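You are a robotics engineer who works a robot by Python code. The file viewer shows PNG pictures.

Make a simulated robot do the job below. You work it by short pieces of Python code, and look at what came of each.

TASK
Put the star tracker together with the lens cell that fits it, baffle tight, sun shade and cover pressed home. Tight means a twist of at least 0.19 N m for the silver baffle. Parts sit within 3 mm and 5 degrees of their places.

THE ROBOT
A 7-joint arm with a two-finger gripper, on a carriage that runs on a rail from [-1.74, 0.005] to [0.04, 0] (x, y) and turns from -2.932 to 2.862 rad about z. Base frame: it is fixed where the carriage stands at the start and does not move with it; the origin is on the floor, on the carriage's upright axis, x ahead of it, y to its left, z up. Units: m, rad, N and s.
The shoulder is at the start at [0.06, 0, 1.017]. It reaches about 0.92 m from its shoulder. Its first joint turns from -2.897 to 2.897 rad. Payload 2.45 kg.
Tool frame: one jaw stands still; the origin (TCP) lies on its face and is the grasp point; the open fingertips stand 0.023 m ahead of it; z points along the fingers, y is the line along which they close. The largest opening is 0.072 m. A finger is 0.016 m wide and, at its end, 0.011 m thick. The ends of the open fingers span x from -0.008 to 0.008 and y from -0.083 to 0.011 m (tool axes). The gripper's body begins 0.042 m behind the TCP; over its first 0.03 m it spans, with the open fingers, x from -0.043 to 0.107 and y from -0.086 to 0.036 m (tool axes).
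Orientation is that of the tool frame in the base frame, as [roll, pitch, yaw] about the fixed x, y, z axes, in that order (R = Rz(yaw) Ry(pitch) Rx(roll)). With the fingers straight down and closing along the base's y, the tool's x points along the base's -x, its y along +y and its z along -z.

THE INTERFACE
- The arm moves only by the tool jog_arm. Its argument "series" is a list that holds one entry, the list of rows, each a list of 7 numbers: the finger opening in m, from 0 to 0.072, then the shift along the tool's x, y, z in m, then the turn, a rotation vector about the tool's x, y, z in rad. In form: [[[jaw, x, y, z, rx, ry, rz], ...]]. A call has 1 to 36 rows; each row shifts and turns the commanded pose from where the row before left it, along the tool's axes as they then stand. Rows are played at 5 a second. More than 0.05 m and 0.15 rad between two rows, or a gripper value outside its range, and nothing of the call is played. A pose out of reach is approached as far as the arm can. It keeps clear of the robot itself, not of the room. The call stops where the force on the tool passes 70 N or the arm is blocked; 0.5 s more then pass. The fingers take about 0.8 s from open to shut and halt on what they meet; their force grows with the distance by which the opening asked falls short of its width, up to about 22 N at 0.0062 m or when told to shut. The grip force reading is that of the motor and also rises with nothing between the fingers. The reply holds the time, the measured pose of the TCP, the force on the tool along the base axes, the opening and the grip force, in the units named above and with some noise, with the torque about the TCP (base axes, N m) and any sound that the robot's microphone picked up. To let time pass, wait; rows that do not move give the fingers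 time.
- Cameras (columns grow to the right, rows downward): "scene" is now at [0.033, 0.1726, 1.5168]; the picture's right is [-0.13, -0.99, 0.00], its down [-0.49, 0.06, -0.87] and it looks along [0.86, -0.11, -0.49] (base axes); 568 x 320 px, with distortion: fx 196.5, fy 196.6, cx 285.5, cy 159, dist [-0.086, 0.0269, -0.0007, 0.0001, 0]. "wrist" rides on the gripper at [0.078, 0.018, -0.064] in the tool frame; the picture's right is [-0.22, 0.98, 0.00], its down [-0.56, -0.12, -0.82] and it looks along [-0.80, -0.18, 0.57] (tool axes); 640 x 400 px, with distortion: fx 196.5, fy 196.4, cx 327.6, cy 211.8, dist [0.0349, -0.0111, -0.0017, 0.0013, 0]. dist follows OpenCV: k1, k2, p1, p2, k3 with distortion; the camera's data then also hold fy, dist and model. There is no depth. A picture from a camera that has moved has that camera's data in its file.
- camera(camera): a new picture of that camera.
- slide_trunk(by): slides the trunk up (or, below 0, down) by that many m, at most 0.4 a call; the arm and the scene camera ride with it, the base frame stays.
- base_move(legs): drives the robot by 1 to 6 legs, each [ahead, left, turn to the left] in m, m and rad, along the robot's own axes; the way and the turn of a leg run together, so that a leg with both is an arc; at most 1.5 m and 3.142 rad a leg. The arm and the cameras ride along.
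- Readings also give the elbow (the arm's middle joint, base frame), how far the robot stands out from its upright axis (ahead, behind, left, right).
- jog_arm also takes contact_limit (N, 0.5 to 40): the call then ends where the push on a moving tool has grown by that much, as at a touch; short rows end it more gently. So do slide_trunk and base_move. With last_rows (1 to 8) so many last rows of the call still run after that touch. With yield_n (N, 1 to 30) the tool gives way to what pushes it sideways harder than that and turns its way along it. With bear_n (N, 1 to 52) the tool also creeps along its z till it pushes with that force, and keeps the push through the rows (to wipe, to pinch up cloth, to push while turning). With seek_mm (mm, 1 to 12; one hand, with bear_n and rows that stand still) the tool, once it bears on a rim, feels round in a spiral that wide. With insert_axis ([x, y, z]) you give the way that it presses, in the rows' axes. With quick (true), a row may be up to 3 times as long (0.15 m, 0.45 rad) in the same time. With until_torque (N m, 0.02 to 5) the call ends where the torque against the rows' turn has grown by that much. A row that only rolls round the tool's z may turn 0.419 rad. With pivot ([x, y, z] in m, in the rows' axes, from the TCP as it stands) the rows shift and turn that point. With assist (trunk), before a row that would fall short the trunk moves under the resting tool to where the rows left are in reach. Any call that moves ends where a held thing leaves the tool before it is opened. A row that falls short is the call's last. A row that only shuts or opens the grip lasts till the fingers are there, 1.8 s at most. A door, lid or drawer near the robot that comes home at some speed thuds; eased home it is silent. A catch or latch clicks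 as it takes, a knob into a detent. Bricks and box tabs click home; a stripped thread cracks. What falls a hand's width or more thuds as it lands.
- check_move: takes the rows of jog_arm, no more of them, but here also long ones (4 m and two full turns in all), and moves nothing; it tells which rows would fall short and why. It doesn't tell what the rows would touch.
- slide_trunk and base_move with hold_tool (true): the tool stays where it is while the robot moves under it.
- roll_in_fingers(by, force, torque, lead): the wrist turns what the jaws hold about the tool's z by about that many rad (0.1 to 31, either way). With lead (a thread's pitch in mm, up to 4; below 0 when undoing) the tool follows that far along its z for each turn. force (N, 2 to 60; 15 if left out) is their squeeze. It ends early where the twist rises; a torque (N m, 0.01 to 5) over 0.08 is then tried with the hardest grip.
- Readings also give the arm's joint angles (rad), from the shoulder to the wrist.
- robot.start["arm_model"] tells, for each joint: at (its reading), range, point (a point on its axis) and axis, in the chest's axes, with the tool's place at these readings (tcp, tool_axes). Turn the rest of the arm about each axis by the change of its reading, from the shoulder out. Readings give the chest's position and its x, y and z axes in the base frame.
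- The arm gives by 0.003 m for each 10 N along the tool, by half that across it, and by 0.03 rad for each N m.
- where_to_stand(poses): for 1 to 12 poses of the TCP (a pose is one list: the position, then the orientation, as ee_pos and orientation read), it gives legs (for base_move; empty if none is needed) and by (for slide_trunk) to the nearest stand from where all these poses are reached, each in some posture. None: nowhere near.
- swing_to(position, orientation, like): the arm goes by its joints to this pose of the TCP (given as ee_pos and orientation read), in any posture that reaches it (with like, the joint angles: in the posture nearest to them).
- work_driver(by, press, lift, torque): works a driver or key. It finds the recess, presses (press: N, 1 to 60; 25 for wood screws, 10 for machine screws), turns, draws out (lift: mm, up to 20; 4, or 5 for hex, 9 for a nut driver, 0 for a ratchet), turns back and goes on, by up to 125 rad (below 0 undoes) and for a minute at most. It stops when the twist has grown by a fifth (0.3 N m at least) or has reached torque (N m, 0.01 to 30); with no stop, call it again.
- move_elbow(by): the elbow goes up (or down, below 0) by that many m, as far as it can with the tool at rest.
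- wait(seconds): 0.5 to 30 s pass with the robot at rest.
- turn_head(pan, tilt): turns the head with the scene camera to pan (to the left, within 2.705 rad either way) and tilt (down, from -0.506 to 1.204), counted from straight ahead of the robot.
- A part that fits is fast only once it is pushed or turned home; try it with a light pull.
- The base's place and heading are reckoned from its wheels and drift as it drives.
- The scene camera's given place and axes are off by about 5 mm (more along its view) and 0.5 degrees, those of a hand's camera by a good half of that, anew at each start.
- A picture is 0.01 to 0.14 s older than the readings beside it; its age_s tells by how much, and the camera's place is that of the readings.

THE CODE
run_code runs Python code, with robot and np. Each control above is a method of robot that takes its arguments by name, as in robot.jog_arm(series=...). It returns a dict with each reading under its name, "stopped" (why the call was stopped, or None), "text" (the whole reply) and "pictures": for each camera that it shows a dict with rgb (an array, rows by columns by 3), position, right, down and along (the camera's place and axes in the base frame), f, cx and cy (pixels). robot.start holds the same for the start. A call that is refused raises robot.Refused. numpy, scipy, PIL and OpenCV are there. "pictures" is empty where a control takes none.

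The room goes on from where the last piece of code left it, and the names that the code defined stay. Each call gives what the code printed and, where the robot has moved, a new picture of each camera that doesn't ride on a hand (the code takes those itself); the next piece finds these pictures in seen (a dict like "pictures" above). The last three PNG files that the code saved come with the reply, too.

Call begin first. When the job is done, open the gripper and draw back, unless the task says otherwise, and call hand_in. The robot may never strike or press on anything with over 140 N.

Request:
begin()

```text
The code runs in /workdir/runs/start0.
clock: 0.0
ee_pos: [0.4748, -0.1081, 1.2257]
orientation: [-3.141, 0.0, -3.14]
contact_force: [-0.3, 0.1, -0.9]
torque: [-0.01, 0.03, 0.03]
gripper_width: 0.0721
grasp_force: 0.0
joint angles: [0.089, 0.164, -0.195, 1.539, -0.501, 1.735, -0.82]
elbow: [0.161, -0.0153, 1.4097]
trunk travel left (down, up): [-0.5, 0.09]
robot x, y, heading: [0.0018, 0.0004, 0.001]
stands out: [0.54, 1.951, 0.225, 0.219]
chest position: [-0.0, 0.0009, 1.0157]
chest axes: [[1.0, 0.0, 0.0], [0.0, 1.0, 0.0], [0.0, 0.0, 1.0]]
head pan, tilt: [-0.127, 0.515]
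at 0 s; pictures: scene
```

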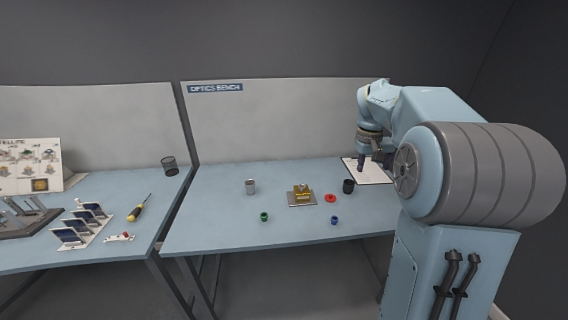

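```python
from PIL import Image
import cv2, json
print(robot.start.keys())
print(robot.start['arm_model'])
r=robot.camera(camera='wrist'); p=r['pictures']['wrist']
print(r['text']); print({k:v for k,v in p.items() if k!='rgb'})
Image.fromarray(p['rgb']).resize((1280,800),Image.LANCZOS).save('w.png')
r=robot.camera(camera='scene'); p=r['pictures']['scene']
print({k:v for k,v in p.items() if k!='rgb'})
Image.fromarray(p['rgb']).crop((200,130,420,260)).resize((1320,780),Image.LANCZOS).save('s.png')
Image.fromarray(p['rgb']).crop((0,120,220,280)).resize((1320,960),Image.LANCZOS).save('s2.png')
```

```text
dict_keys(['stopped', 'text', 'clock', 'ee_pos', 'orientation', 'contact_force', 'torque', 'gripper_width', 'grasp_force', 'joint angles', 'elbow', 'trunk travel left (down, up)', 'robot x, y, heading', 'stands out', 'chest position', 'chest axes', 'head pan, tilt', 'pictures', 'arm_model'])
{'at': [0.08971, 0.16336, -0.196, 1.53868, -0.50091, 1.73468, -0.81996], 'range': [[-2.86234, 2.86234], [-1.46608, 2.05949], [-2.56563, 2.56563], [0.03491, 2.56563], [-2.86234, 2.86234], [-2.86234, 2.86234], [-3.00197, 3.00197]], 'point': [[0.06, 0.0, -0.1684], [0.06, 0.0, 0.0], [0.0797, -0.0018, 0.1201], [0.162, -0.0166, 0.3944], [0.2657, -0.046, 0.4191], [0.4753, -0.1079, 0.3909], [0.4753, -0.1079, 0.3209]], 'axis': [[0.0, 0.0, -1.0], [0.0895, 0.996, 0.0], [0.162, -0.0145, 0.9867], [0.2792, 0.9597, -0.0317], [0.9512, -0.281, -0.1278], [0.6331, 0.5907, -0.5002], [0.0, -0.0001, -1.0]], 'slides': [False, False, False, False, False, False, False], 'tcp': [0.4753, -0.1079, 0.2093], 'tool_axes': [[-1.0, 0.0, 0.0], [0.0, 1.0, -0.0001], [0.0, -0.0001, -1.0]]}
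taken
{'position': array([ 0.3963, -0.0909,  1.2917]), 'right': array([0.2179, 0.9759, 0.002 ]), 'down': array([ 0.5594, -0.1265,  0.8192]), 'along': array([ 0.7998, -0.1774, -0.5735]), 'f': 196.5, 'cx': 327.6, 'cy': 211.8, 'fy': 196.4, 'dist': array([ 0.0349, -0.0111, -0.0017,  0.0013,  0.    ]), 'model': 'radial', 'age_s': 0.107}
{'position': array([0.033 , 0.1726, 1.5168]), 'right': array([-0.1274, -0.9918,  0.    ]), 'down': array([-0.4884,  0.0628, -0.8704]), 'along': array([ 0.8633, -0.1109, -0.4924]), 'f': 196.5, 'cx': 285.5, 'cy': 159.0, 'fy': 196.6, 'dist': array([-0.086 ,  0.0269, -0.0007,  0.0001,  0.    ]), 'model': 'radial', 'age_s': 0.118}
at 0 s; pictures: w.png, s.png, s2.png
```

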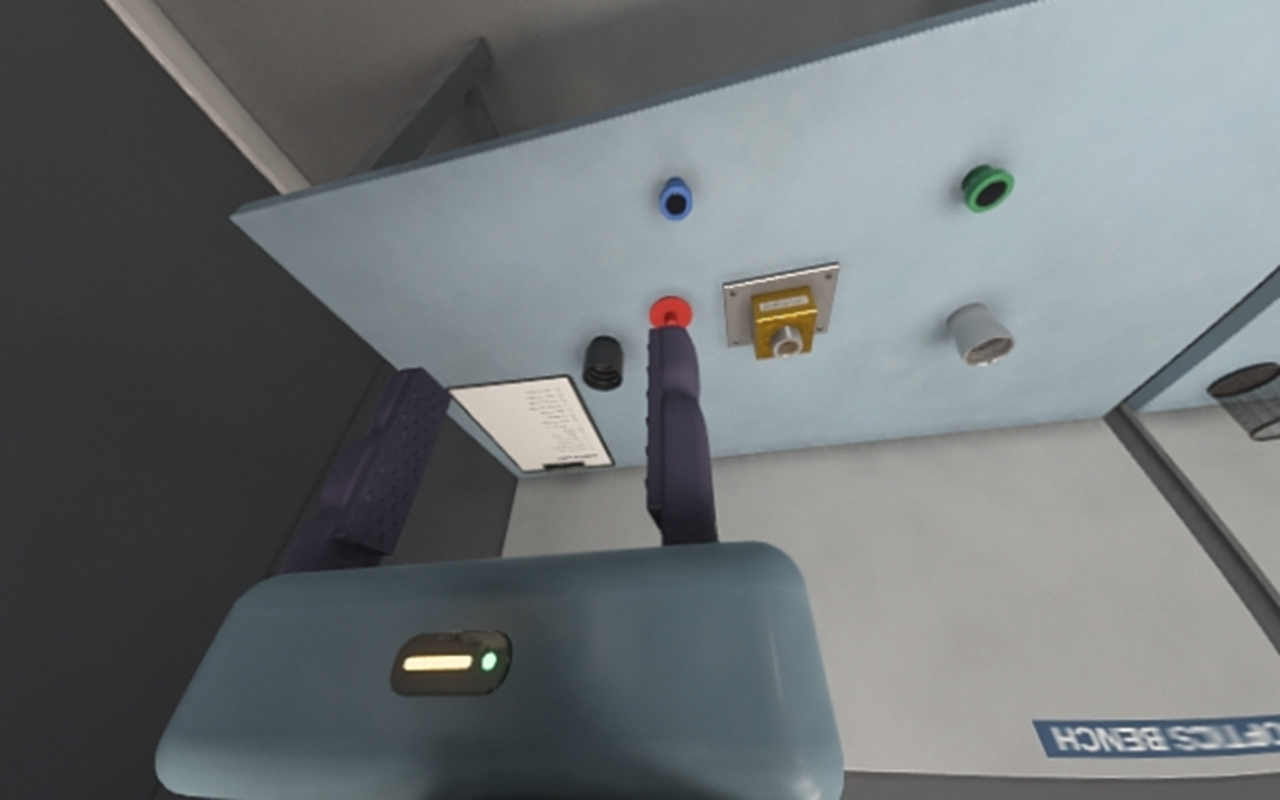

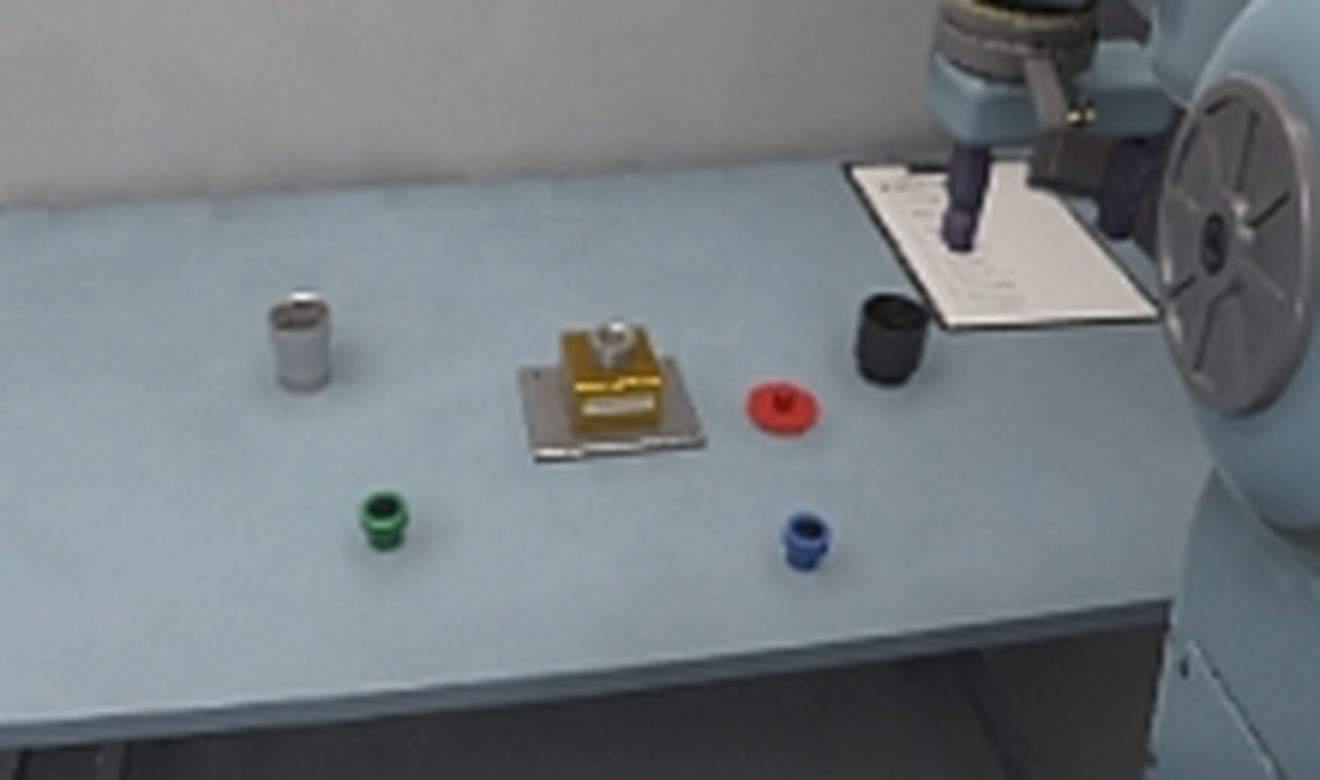

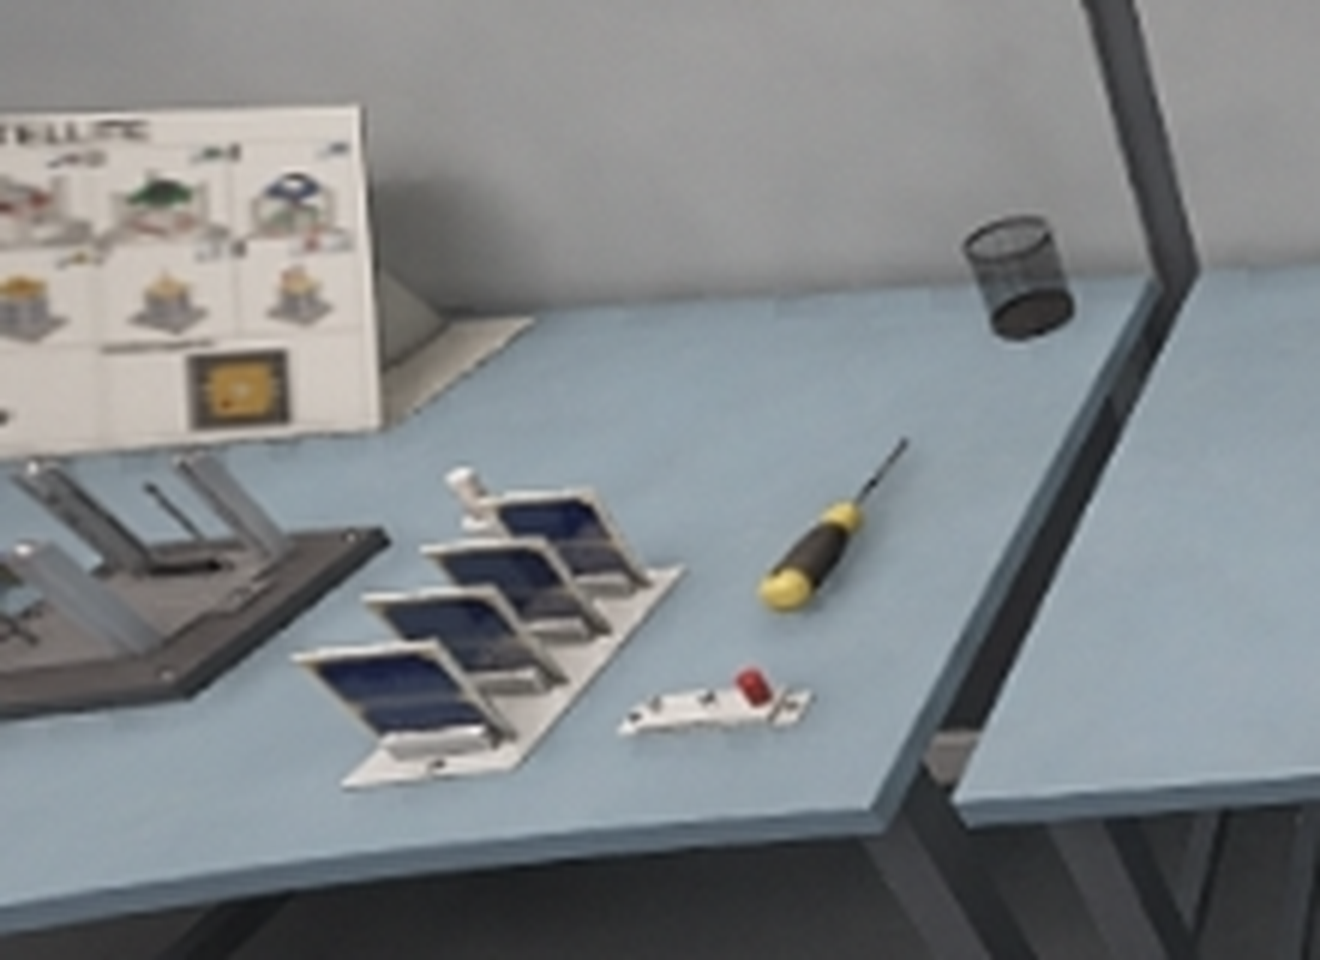

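```python
from scipy.spatial.transform import Rotation as Rot
np.set_printoptions(precision=4,suppress=True,linewidth=160)
def Kof(p): return np.array([[p['f'],0,p['cx']],[0,p.get('fy',p['f']),p['cy']],[0,0,1.]])
def Rc(p):
    M=np.array([p['right'],p['down'],p['along']],float)
    U,S,Vt=np.linalg.svd(M); return U@Vt
def ray(p,u,v):
    x=cv2.undistortPointsIter(np.array([[[u,v]]],float),Kof(p),np.array(p['dist'],float),None,None,(3,100,1e-9))[0,0]
    d=Rc(p).T@np.array([x[0],x[1],1]); return np.array(p['position'],float),d/np.linalg.norm(d)
def proj(p,X):
    X=np.atleast_2d(np.array(X,float)); c=(X-p['position'])@Rc(p).T
    return cv2.projectPoints(c,np.zeros(3),np.zeros(3),Kof(p),np.array(p['dist'],float))[0][:,0]
def onz(p,u,v,z):
    o,d=ray(p,u,v); return o+d*(z-o[2])/d[2]
def tri(obs):
    A=np.zeros((3,3));b=np.zeros(3)
    rs=[ray(*o) for o in obs]
    for o,d in rs:
        M=np.eye(3)-np.outer(d,d);A+=M;b+=M@o
    X=np.linalg.solve(A,b)
    return X,[round(float(np.linalg.norm(np.cross(X-o,d))),4) for o,d in rs]
def cam(n='wrist'): return robot.camera(camera=n)['pictures'][n]
W0=cam();S0=cam('scene')
def sp(x,y): return (S0,200+x/6-.5,130+y/6-.5)
def wp(x,y): return (W0,x/2-.5,y/2-.5)
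for n,a,b in [('green',(384,505),(989,193)),('blue',(807,528),(676,203)),('baffle',(300,313),(988,349)),('shade',(893,311),(602,375)),('neck',(615,336),(787,346)),('cover',(783,410),(670,313)),
 ('pl1',(535,458),(839,263)),('pl2',(705,443),(724,284)),('pl3',(519,371),(827,333)),('clip',(945,328),(571,375))]:
    print(n,tri([sp(*a),wp(*b)]))
```

```text
green (array([0.6599, 0.1862, 0.8858]), [0.006, 0.006])
blue (array([ 0.5924, -0.1103,  0.8948]), [0.0048, 0.0048])
baffle (array([0.8571, 0.2502, 0.9191]), [0.0073, 0.0073])
shade (array([ 0.7621, -0.2386,  0.9458]), [0.0078, 0.0078])
neck (array([ 0.7742, -0.0053,  0.9345]), [0.0062, 0.0062])
cover (array([ 0.7411, -0.1443,  0.8712]), [0.0055, 0.0055])
pl1 (array([0.7241, 0.066 , 0.8593]), [0.0053, 0.0053])
pl2 (array([ 0.7158, -0.071 ,  0.8668]), [0.0053, 0.0053])
pl3 (array([0.8357, 0.0654, 0.8594]), [0.004, 0.004])
clip (array([ 0.7861, -0.2999,  0.9083]), [0.0038, 0.0038])
at 0 s; pictures: none, as the robot has not moved
```

```python
ST={'last':robot.start,'jaw':0.072}
def upd(r):
    if 'ee_pos' in r: ST['last']=r
    return r
def pose():
    r=ST['last']; return np.array(r['ee_pos'],float),Rot.from_euler('xyz',r['orientation'])
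def brief(r):
    print('pos',np.array(r['ee_pos']),'ori',np.array(r['orientation']),'F',r['contact_force'],'T',r['torque'],'w',r['gripper_width'],'g',r['grasp_force'],'stop',r['stopped'])
def Rdown(yaw=0,pitch=0):
    # yaw 0: tool x = -X, y=+Y; pitch>0 tilts fingers toward the robot (camera looks more downward)
    return Rot.from_euler('z',yaw)*Rot.from_euler('y',pitch)*Rot.from_matrix(np.diag([-1.,1,-1]))
def rows_to(P,R,jaw,step=0.03,astep=0.12,start=None):
    p0,R0=start if start else pose()
    P=np.array(P,float); dv=(R0.inv()*R).as_rotvec()
    n=int(max(1,np.ceil(np.linalg.norm(P-p0)/step),np.ceil(np.linalg.norm(dv)/astep)))
    rows=[];Rk=R0
    for k in range(n):
        d=Rk.inv().apply((P-p0)/n)
        rows.append([float(jaw)]+[float(x) for x in d]+[float(x) for x in dv/n])
        Rk=Rk*Rot.from_rotvec(dv/n)
    return rows
def jog(rows,quiet=False,**k):
    r=upd(robot.jog_arm(series=[rows],**k)); ST['jaw']=rows[-1][0]
    if not quiet: brief(r)
    return r
def goto(P,R=None,jaw=None,step=0.03,astep=0.12,quiet=False,**k):
    if R is None: R=pose()[1]
    if jaw is None: jaw=ST['jaw']
    rows=rows_to(P,R,jaw,step,astep)
    for i in range(0,len(rows),36):
        r=jog(rows[i:i+36],quiet=True,**k)
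        if r['stopped']: break
    if not quiet: brief(r)
    return r
def save(p,name,box=None,s=2):
    im=Image.fromarray(p['rgb'])
    if box: im=im.crop(box)
    im.resize((int(im.width*s),int(im.height*s)),Image.BICUBIC).save(name)
print(robot.check_move(series=[rows_to([0.70,0,1.05],Rdown(),0.072)])['text'])
print(robot.where_to_stand(poses=[[0.86,0.25,0.90,np.pi,0,np.pi],[0.77,0,0.92,np.pi,0,np.pi],[0.77,0,1.1,np.pi,0,np.pi],[0.76,-0.24,0.9,np.pi,0,np.pi],[0.6,-0.11,0.88,np.pi,0,np.pi]])['text'])
```

```text
every row is in reach
legs: None
by: None
at 0 s; pictures: scene
```

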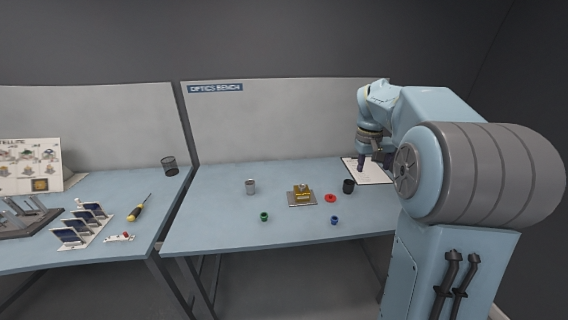

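```python
for P in [[0.86,0.25,0.90],[0.84,0.25,0.90],[0.80,0.23,0.90],[0.77,0,0.92],[0.77,0,1.1],[0.76,-0.24,0.9],[0.6,-0.11,0.88],[0.66,0.19,0.88]]:
    print(P,robot.where_to_stand(poses=[P+[np.pi,0,np.pi]])['text'].replace('\n',' '), '|', robot.check_move(series=[rows_to(P,Rdown(),0.072,step=1)])['text'])
```

```text
[0.86, 0.25, 0.9] legs: None by: None | would fall short: row 1 (row 1: the arm is stretched; short by 0.158 m and 0.0 rad; no clear posture reaches the last pose from here; with assist the robot looks for a place from which the rows are in reach)
[0.84, 0.25, 0.9] legs: None by: None | would fall short: row 1 (row 1: the arm is stretched; short by 0.13 m and 0.0 rad; no clear posture reaches the last pose from here; with assist the robot looks for a place from which the rows are in reach)
[0.8, 0.23, 0.9] legs: None by: None | would fall short: row 1 (row 1: the arm is stretched; short by 0.067 m and 0.0 rad; no clear posture reaches the last pose from here; with assist the robot looks for a place from which the rows are in reach)
[0.77, 0, 0.92] legs: [[0.037, -0.0001, 0.0]] by: 0.0 | every row is in reach
[0.77, 0, 1.1] legs: None by: None | would fall short: row 1 (row 1: the arm is stretched; short by 0.034 m and 0.0 rad; no clear posture reaches the last pose from here; it does with the tool turned by [0.0, -0.524, 0.0] rad about the base axes; with assist the robot looks for a place from which the rows are in reach)
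[0.76, -0.24, 0.9] legs: None by: None | would fall short: row 1 (row 1: the arm is stretched; short by 0.012 m and 0.0 rad; no clear posture reaches the last pose from here; it does with the tool turned by [0.0, -0.524, 0.0] rad about the base axes; with assist the robot looks for a place from which the rows are in reach)
[0.6, -0.11, 0.88] legs: [] by: 0.0 | every row is in reach
[0.66, 0.19, 0.88] legs: [[0.037, -0.0001, 0.0]] by: 0.0 | every row is in reach
at 0 s; pictures: scene
```

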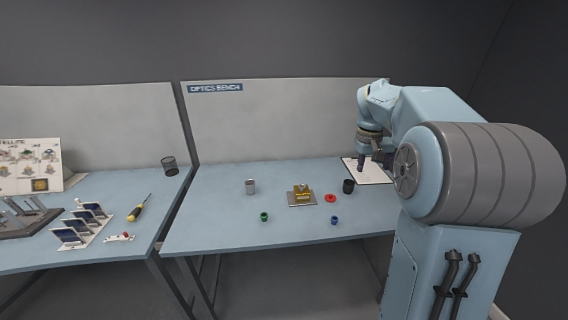

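```python
r=upd(robot.base_move(legs=[[0.037,0,0]])); print(r['text'])
V=[]
for P in [[0.62,-0.15,1.10],[0.62,0.02,1.10],[0.62,0.19,1.10]]:
    goto(P,Rdown()); V.append(cam())
for i,p in enumerate(V): save(p,f'v{i}.png')
```

```text
clock: 1.1
ee_pos: [0.5117, -0.1075, 1.2258]
orientation: [-3.141, 0.0, -3.14]
contact_force: [0.0, 0.5, -0.2]
torque: [-0.02, 0.0, 0.03]
gripper_width: 0.0721
grasp_force: 0.0
joint angles: [0.089, 0.164, -0.195, 1.539, -0.501, 1.735, -0.82]
elbow: [0.1979, -0.0177, 1.4101]
trunk travel left (down, up): [-0.5, 0.09]
robot x, y, heading: [0.0342, 0.0009, -0.002]
stands out: [0.54, 1.987, 0.225, 0.219]
chest position: [0.0364, -0.0, 1.0179]
chest axes: [[1.0, 0.0, -0.0001], [0.0, 1.0, 0.0], [0.0001, 0.0, 1.0]]
head pan, tilt: [-0.127, 0.515]
pos [ 0.6182 -0.1512  1.1005] ori [-3.141  0.    -3.14 ] F [0.5, 0.5, -0.3] T [0.03, -0.02, 0.02] w 0.0721 g 0.0 stop None
pos [0.6215 0.0214 1.1   ] ori [-3.139  0.    -3.14 ] F [0.2, 0.2, -0.1] T [0.02, 0.0, -0.02] w 0.0721 g 0.0 stop None
pos [0.6217 0.188  1.0982] ori [-3.141  0.001  3.14 ] F [-0.9, -1.2, -0.2] T [0.01, -0.05, 0.01] w 0.0721 g 0.0 stop None
at 6 s; pictures: scene, v0.png, v1.png, v2.png
```

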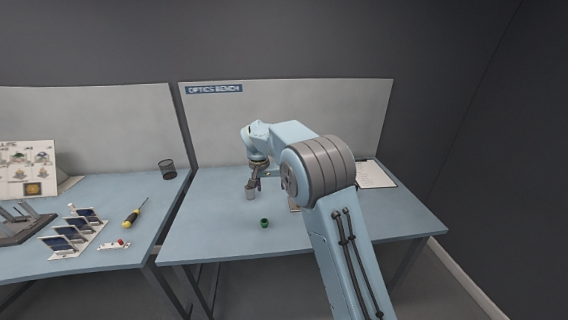

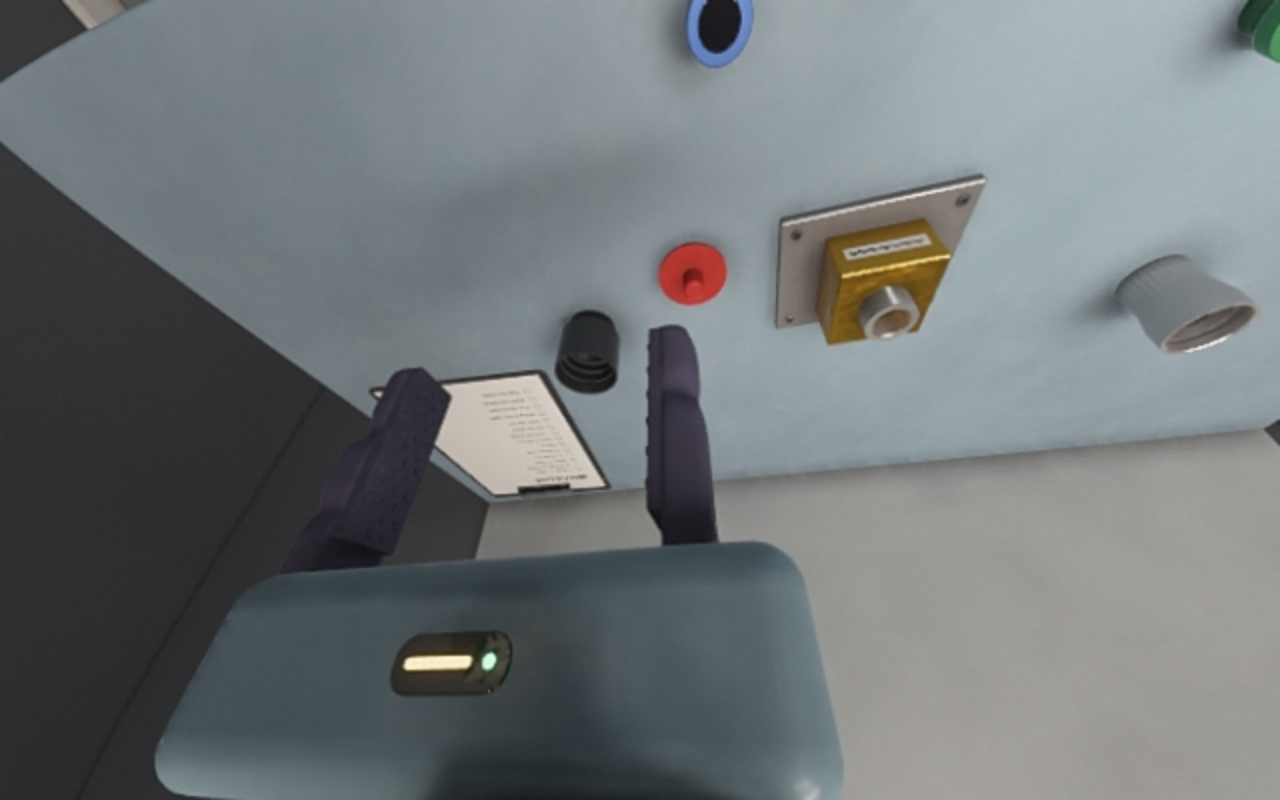

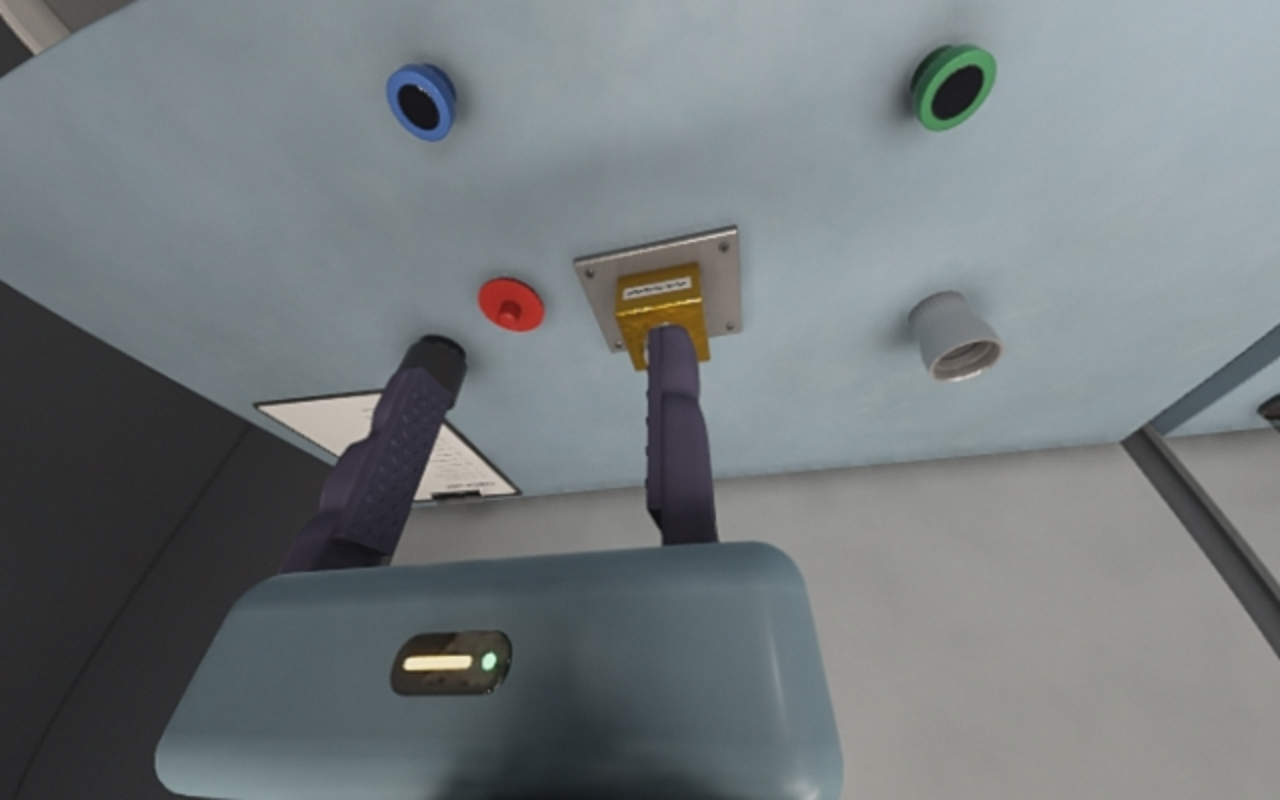

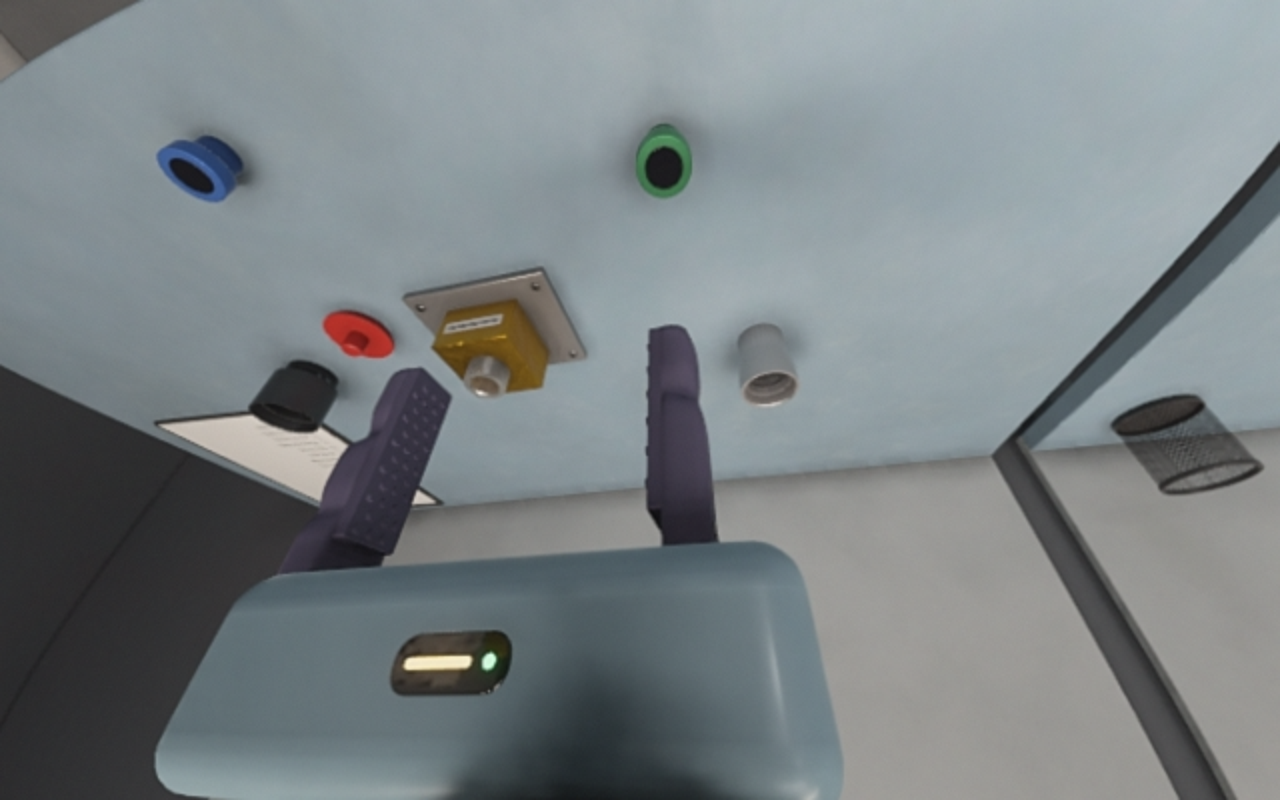

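```python
def o2(p,x,y,s=2): return (p,x/s-.5,y/s-.5)
pts={'green':[None,(957,92),(664,168)],'blue':[(719,21),(418,106),(192,176)],'baffle':[(1210,327),(967,360),(770,389)],'shade':[(586,372),None,(285,414)],
'neck':[(890,319),None,(486,385)],'coverknob':[(694,290),(509,318),(352,349)],'screwNL':[(963,200),(724,246),(535,286)],'screwNR':[(796,235),(590,273),(420,307)],'screwFL':[None,(730,326),(573,353)],'screwFR':[(789,319),(618,345),None]}
for n,l in pts.items():
    print(n,tri([o2(V[i],*q) for i,q in enumerate(l) if q]))
for p in V: print(p['position'])
```

```text
green (array([0.6582, 0.185 , 0.8813]), [0.0007, 0.0007])
blue (array([ 0.596, -0.114,  0.884]), [0.0008, 0.0003, 0.001])
baffle (array([0.8513, 0.2476, 0.9184]), [0.0008, 0.0012, 0.0016])
shade (array([ 0.7945, -0.2591,  0.9103]), [0.0012, 0.0012])
neck (array([ 0.7758, -0.0052,  0.9287]), [0.0015, 0.0015])
coverknob (array([ 0.7506, -0.1478,  0.8781]), [0.0012, 0.0019, 0.0007])
screwNL (array([0.7322, 0.0525, 0.8623]), [0.0006, 0.0013, 0.0008])
screwNR (array([ 0.7317, -0.0632,  0.8613]), [0.0006, 0.0006, 0.0001])
screwFL (array([0.8203, 0.0514, 0.8579]), [0.0006, 0.0006])
screwFR (array([ 0.8162, -0.0641,  0.8624]), [0.0004, 0.0004])
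[ 0.5399 -0.1336  1.1664]
[0.5432 0.0383 1.165 ]
[0.5446 0.2058 1.1645]
at 6 s; pictures: none, as the robot has not moved
```

```python
r=upd(robot.slide_trunk(by=0.07)); brief(r)
def camr(n='wrist'):
    r=robot.camera(camera=n); p=dict(r['pictures'][n]); 
    p['ee']=np.array(ST['last']['ee_pos']); p['ori']=np.array(ST['last']['orientation']); return p
def zoom(p,X,half=40,size=480,flip=True):
    u,v=proj(p,X)[0]; 
    s=size/(2*half)
    M=np.array([[s,0,size/2-s*u],[0,s,size/2-s*v]])
    im=cv2.warpAffine(p['rgb'],M,(size,size),flags=cv2.INTER_CUBIC)
    return im[::-1,::-1] if flip else im
def look(p,X,fov=0.04,size=480,draw=None):
    # virtual pinhole camera aimed at X, upright; fov = half width in m at X
    o=np.array(p['position']);X=np.array(X,float);d=X-o;L=np.linalg.norm(d);d/=L
    rt=np.cross(d,[0,0,1]);rt/=np.linalg.norm(rt);dn=np.cross(d,rt)
    a=(np.arange(size)-size/2+.5)/(size/2)*fov
    G=X+a[None,:,None]*rt+a[:,None,None]*dn
    uv=proj(p,G.reshape(-1,3)).reshape(size,size,2).astype(np.float32)
    im=cv2.remap(p['rgb'],uv[...,0],uv[...,1],cv2.INTER_CUBIC)
    if draw is not None:
        for Q in draw:
            Q=np.atleast_2d(Q)-o; t=L/(Q@d); 
            for x,y in zip((Q@rt)*t,(Q@dn)*t):
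                cv2.circle(im,(int(round(x/fov*size/2+size/2-.5)),int(round(y/fov*size/2+size/2-.5))),1,(255,255,0),-1)
    return im
def mont(ims,name,cols=3):
    ims=list(ims)
    while len(ims)%cols: ims.append(np.zeros_like(ims[0]))
    Image.fromarray(np.vstack([np.hstack(ims[i:i+cols]) for i in range(0,len(ims),cols)])).save(name)
G=np.array([0.658,0.185,0.87]);B=np.array([0.596,-0.114,0.87]);N=np.array([0.776,-0.005,0.929])
VG=[];VB=[]
goto([0.62,0.21,1.0],Rdown())
for P in [[0.63,0.21,0.95],[0.60,0.21,0.92]]:
    goto(P,Rdown()); VG.append(cam())
goto([0.60,0.21,0.98],Rdown()); goto([0.57,-0.09,0.98],Rdown())
for P in [[0.568,-0.089,0.95],[0.538,-0.089,0.92]]:
    goto(P,Rdown()); VB.append(cam())
mont([look(p,G,0.035) for p in VG]+[look(p,B,0.035) for p in VB],'m.png',2)
save(VG[1],'v0.png')
```

```text
pos [0.6223 0.1894 1.1691] ori [3.141 0.001 3.142] F [-0.2, 0.2, -0.7] T [0.0, -0.03, 0.01] w 0.0721 g 0.0 stop None
pos [0.6207 0.2108 1.0007] ori [3.141 0.001 3.142] F [-1.3, 0.8, -0.2] T [-0.02, -0.02, -0.03] w 0.0721 g 0.0 stop None
pos [0.6278 0.2084 0.9512] ori [3.141 0.001 3.142] F [-0.4, -0.6, 1.0] T [-0.01, -0.04, -0.02] w 0.0721 g 0.1 stop None
pos [0.6003 0.2092 0.92  ] ori [3.141 0.001 3.142] F [0.6, 0.2, -0.3] T [-0.01, 0.03, -0.04] w 0.0721 g 0.1 stop None
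pos [0.6012 0.2115 0.9794] ori [ 3.141 -0.005  3.131] F [0.8, -0.1, -0.1] T [-0.01, 0.01, 0.01] w 0.0721 g 0.0 stop None
pos [ 0.5707 -0.0905  0.9791] ori [ 3.137 -0.003 -3.139] F [0.0, 1.2, 0.1] T [-0.01, -0.04, -0.03] w 0.0721 g 0.1 stop None
pos [ 0.568  -0.0897  0.9492] ori [-3.135  0.005 -3.139] F [0.4, -0.7, -0.2] T [0.03, -0.01, -0.03] w 0.0721 g 0.0 stop None
pos [ 0.5384 -0.0871  0.9205] ori [ 3.137 -0.001 -3.14 ] F [0.2, 0.1, -0.4] T [-0.02, 0.0, -0.01] w 0.0721 g 0.0 stop None
at 16 s; pictures: scene, m.png, v0.png
```

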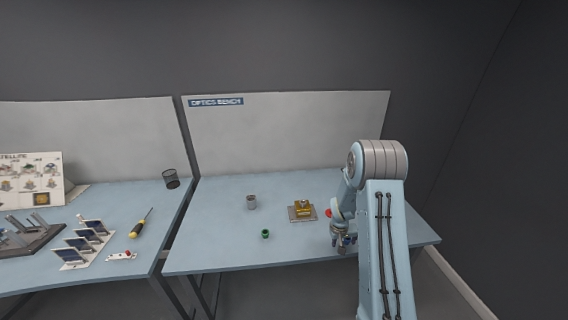

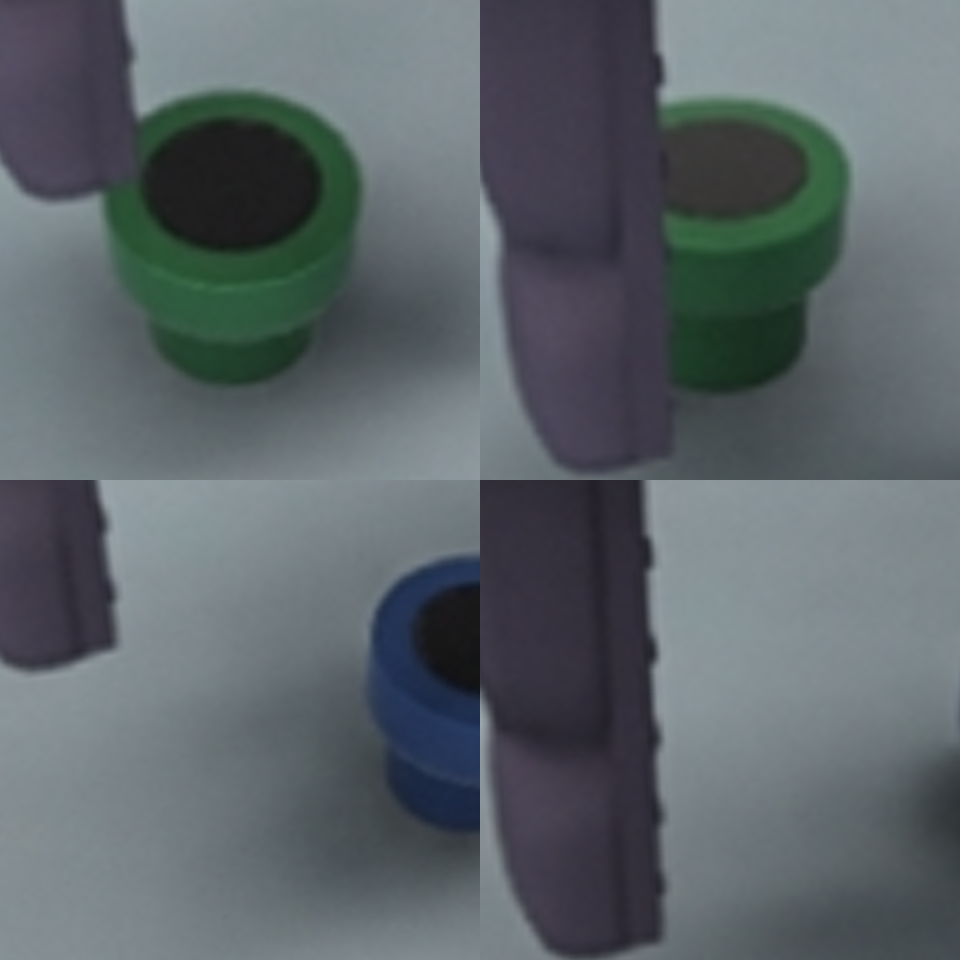

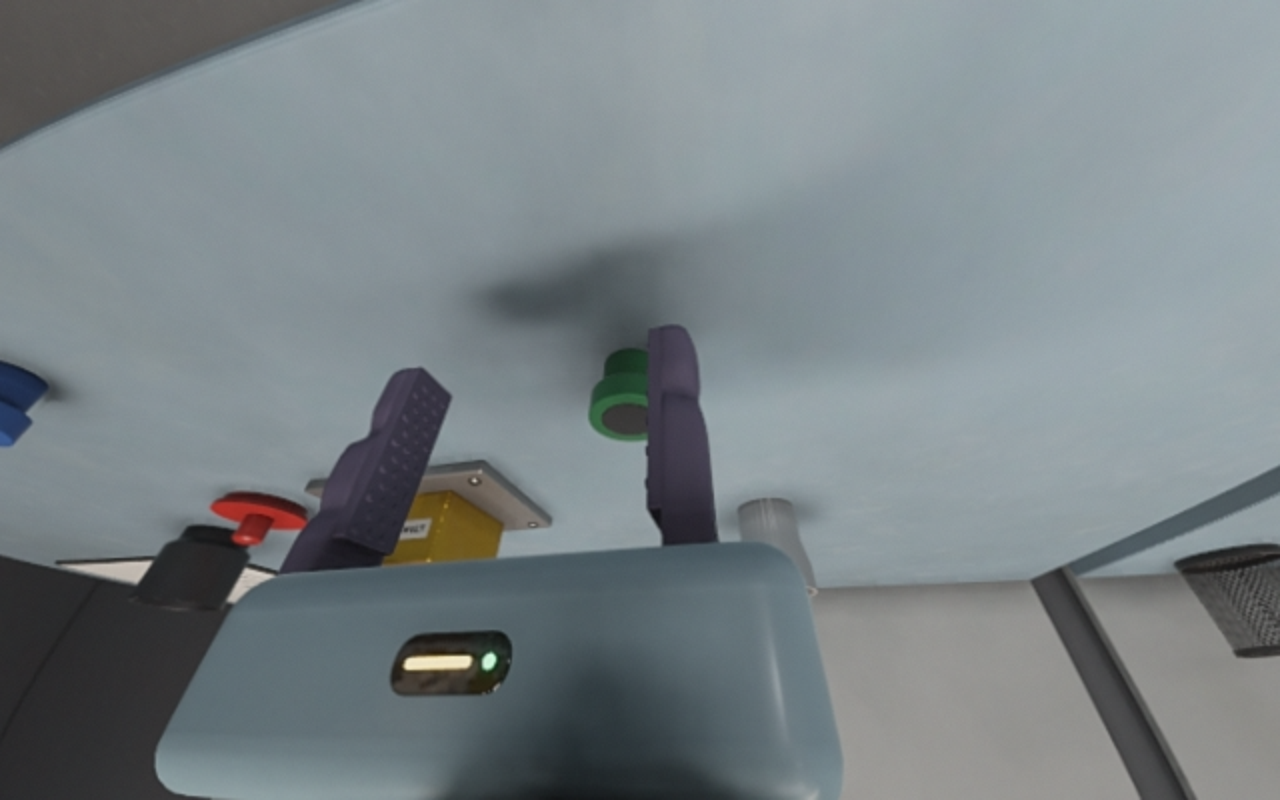

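```python
print(B)
Bt=np.array([0.596,-0.114,0.884])
ims=[]
for p in [W0]+V+VG+VB:
    print(p['position'],p['along'],proj(p,Bt))
    ims.append(look(p,Bt,0.07,320,draw=[Bt]))
ims.append(look(seen['scene'],Bt,0.1,320,draw=[Bt]))
mont(ims,'m.png',3)
save(VB[0],'v0.png');save(VB[1],'v1.png')
print(ST['last']['text'])
```

```text
[ 0.596 -0.114  0.87 ]
[ 0.3963 -0.0909  1.2917] [ 0.7998 -0.1774 -0.5735] [[337.76   102.0845]]
[ 0.5399 -0.1336  1.1664] [ 0.7985 -0.179  -0.5749] [[359.0449  11.169 ]]
[0.5432 0.0383 1.165 ] [ 0.7994 -0.1799 -0.5733] [[208.7651  52.7658]]
[0.5446 0.2058 1.1645] [ 0.7992 -0.1811 -0.573 ] [[94.6714 86.6739]]
[0.5507 0.226  1.0154] [ 0.7982 -0.1779 -0.5755] [[-31.5682 167.2582]]
[0.5219 0.2275 0.9846] [ 0.8006 -0.1785 -0.5719] [[-19.9716 213.4425]]
[ 0.4918 -0.0704  1.0135] [ 0.8034 -0.1808 -0.5673] [[304.4737 159.6388]]
[ 0.4595 -0.0705  0.9855] [ 0.7989 -0.1747 -0.5755] [[312.6273 210.8321]]
clock: 16.0
ee_pos: [0.5384, -0.0871, 0.9205]
orientation: [3.137, -0.001, -3.14]
contact_force: [0.2, 0.1, -0.4]
torque: [-0.02, 0.0, -0.01]
gripper_width: 0.0721
grasp_force: 0.0
joint angles: [0.175, 0.667, -0.028, 2.046, -0.077, 0.499, -0.37]
elbow: [0.375, -0.0494, 1.3813]
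joints allow a turn about the tool's z of: [5.585, -3.491]
trunk travel left (down, up): [-0.57, 0.02]
robot x, y, heading: [0.0343, 0.0009, -0.002]
stands out: [0.559, 1.987, 0.225, 0.218]
chest position: [0.0365, 0.0002, 1.0865]
chest axes: [[1.0, 0.0, 0.0], [0.0, 1.0, 0.0001], [0.0, -0.0001, 1.0]]
head pan, tilt: [-0.127, 0.515]
at 16 s; pictures: m.png, v0.png, v1.png
```

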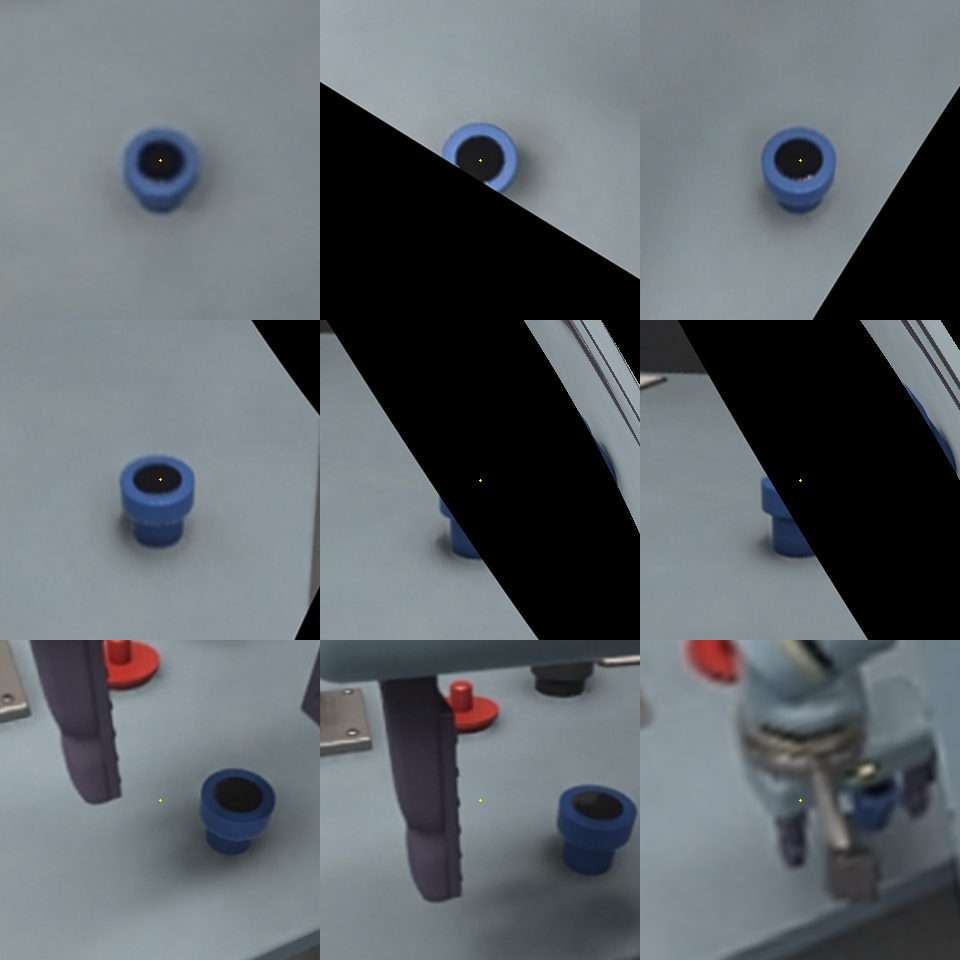

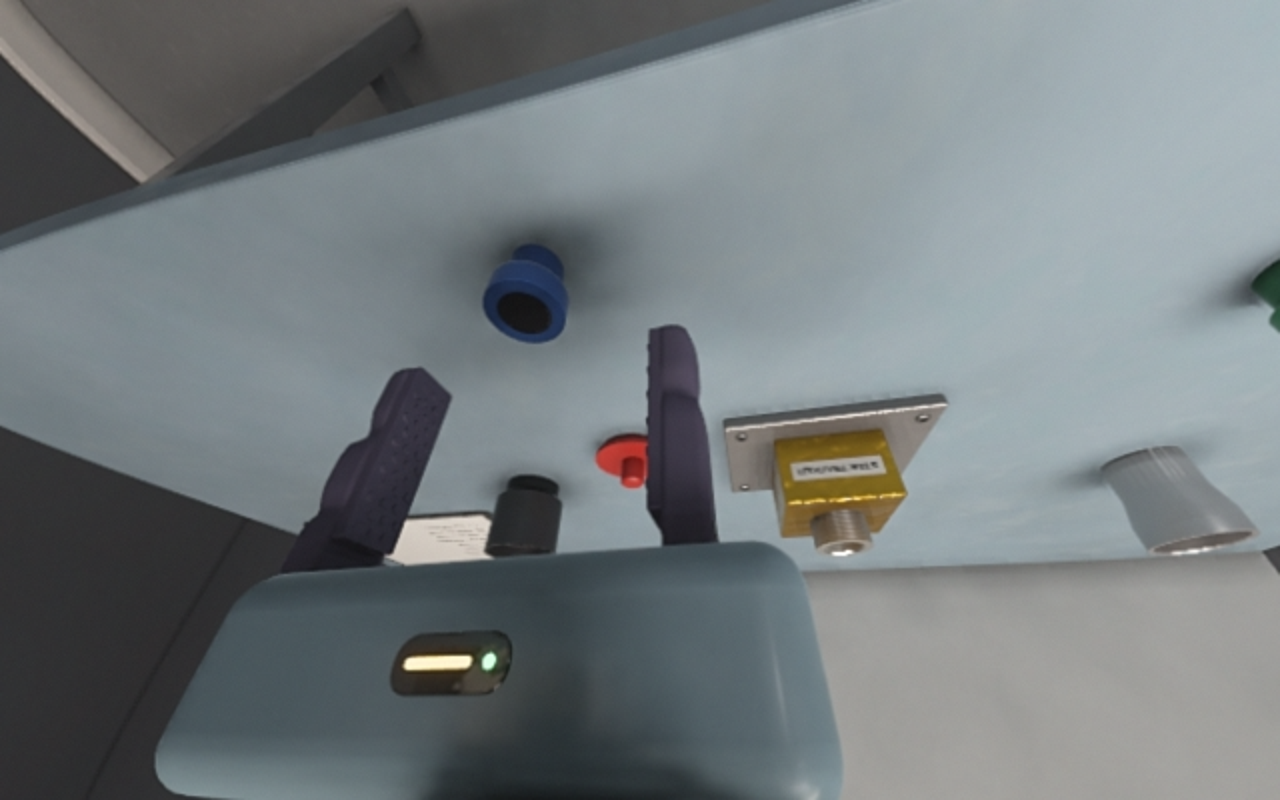

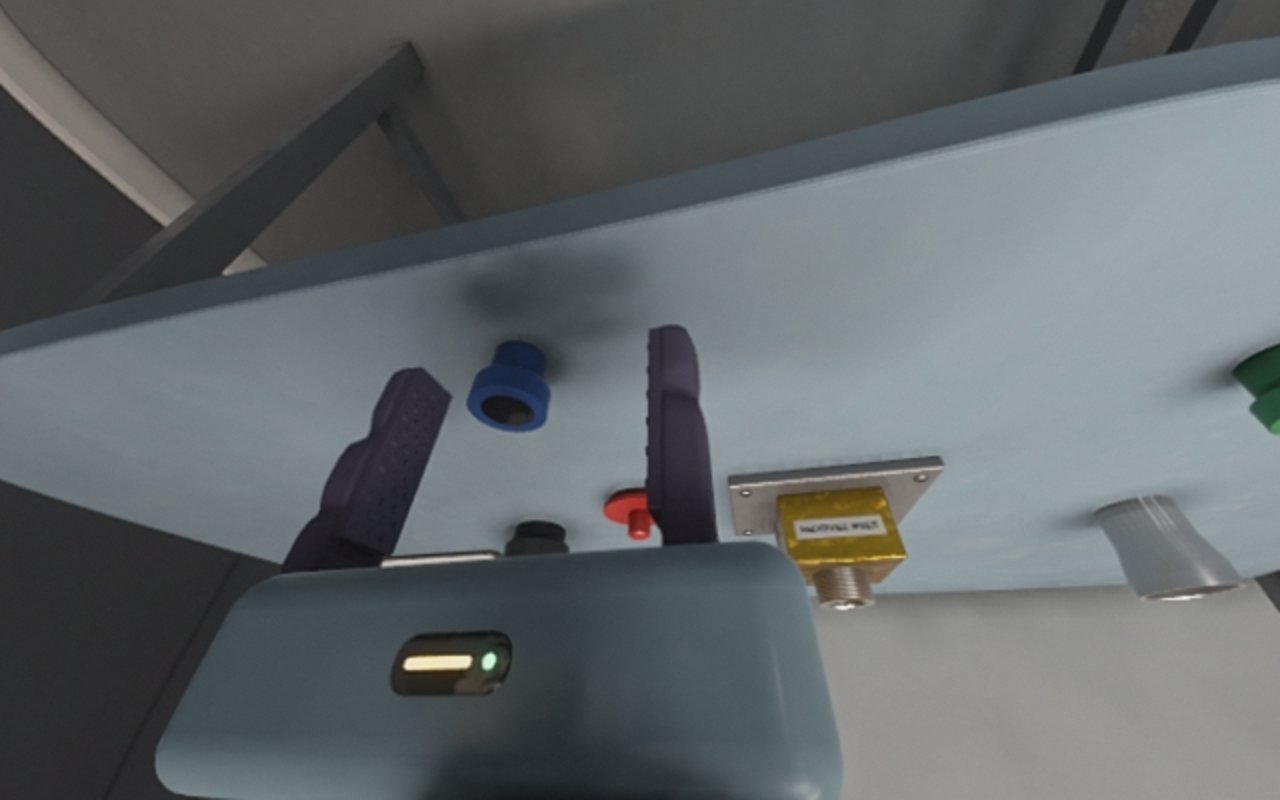

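```python
print('blue now',tri([o2(VB[0],524,313),o2(VB[1],507,410)]), onz(*o2(VB[0],524,313),0.884), onz(*o2(VB[1],507,410),0.884))
goto([0.56,-0.09,1.06],Rdown())
p=cam(); V.append(p)
objs={'blue':[0.596,-0.114,0.884],'green':[0.6582,0.185,0.8813],'baffle':[0.8513,0.2476,0.9184],'shade':[0.7945,-0.2591,0.9103],'neck':[0.7758,-0.0052,0.9287],'cover':[0.7506,-0.1478,0.8781]}
mont([look(p,X,0.06,320,draw=[np.array(X)]) for X in objs.values()],'m.png',3)
save(p,'v0.png')
```

```text
blue now (array([ 0.5829, -0.156 ,  0.8813]), [0.0081, 0.0081]) [ 0.5851 -0.1474  0.884 ] [ 0.576  -0.1607  0.884 ]
pos [ 0.5603 -0.0888  1.0592] ori [ 3.139 -0.001 -3.14 ] F [0.6, -0.4, -0.1] T [0.03, 0.03, -0.01] w 0.0721 g 0.0 stop None
at 18 s; pictures: scene, m.png, v0.png
```

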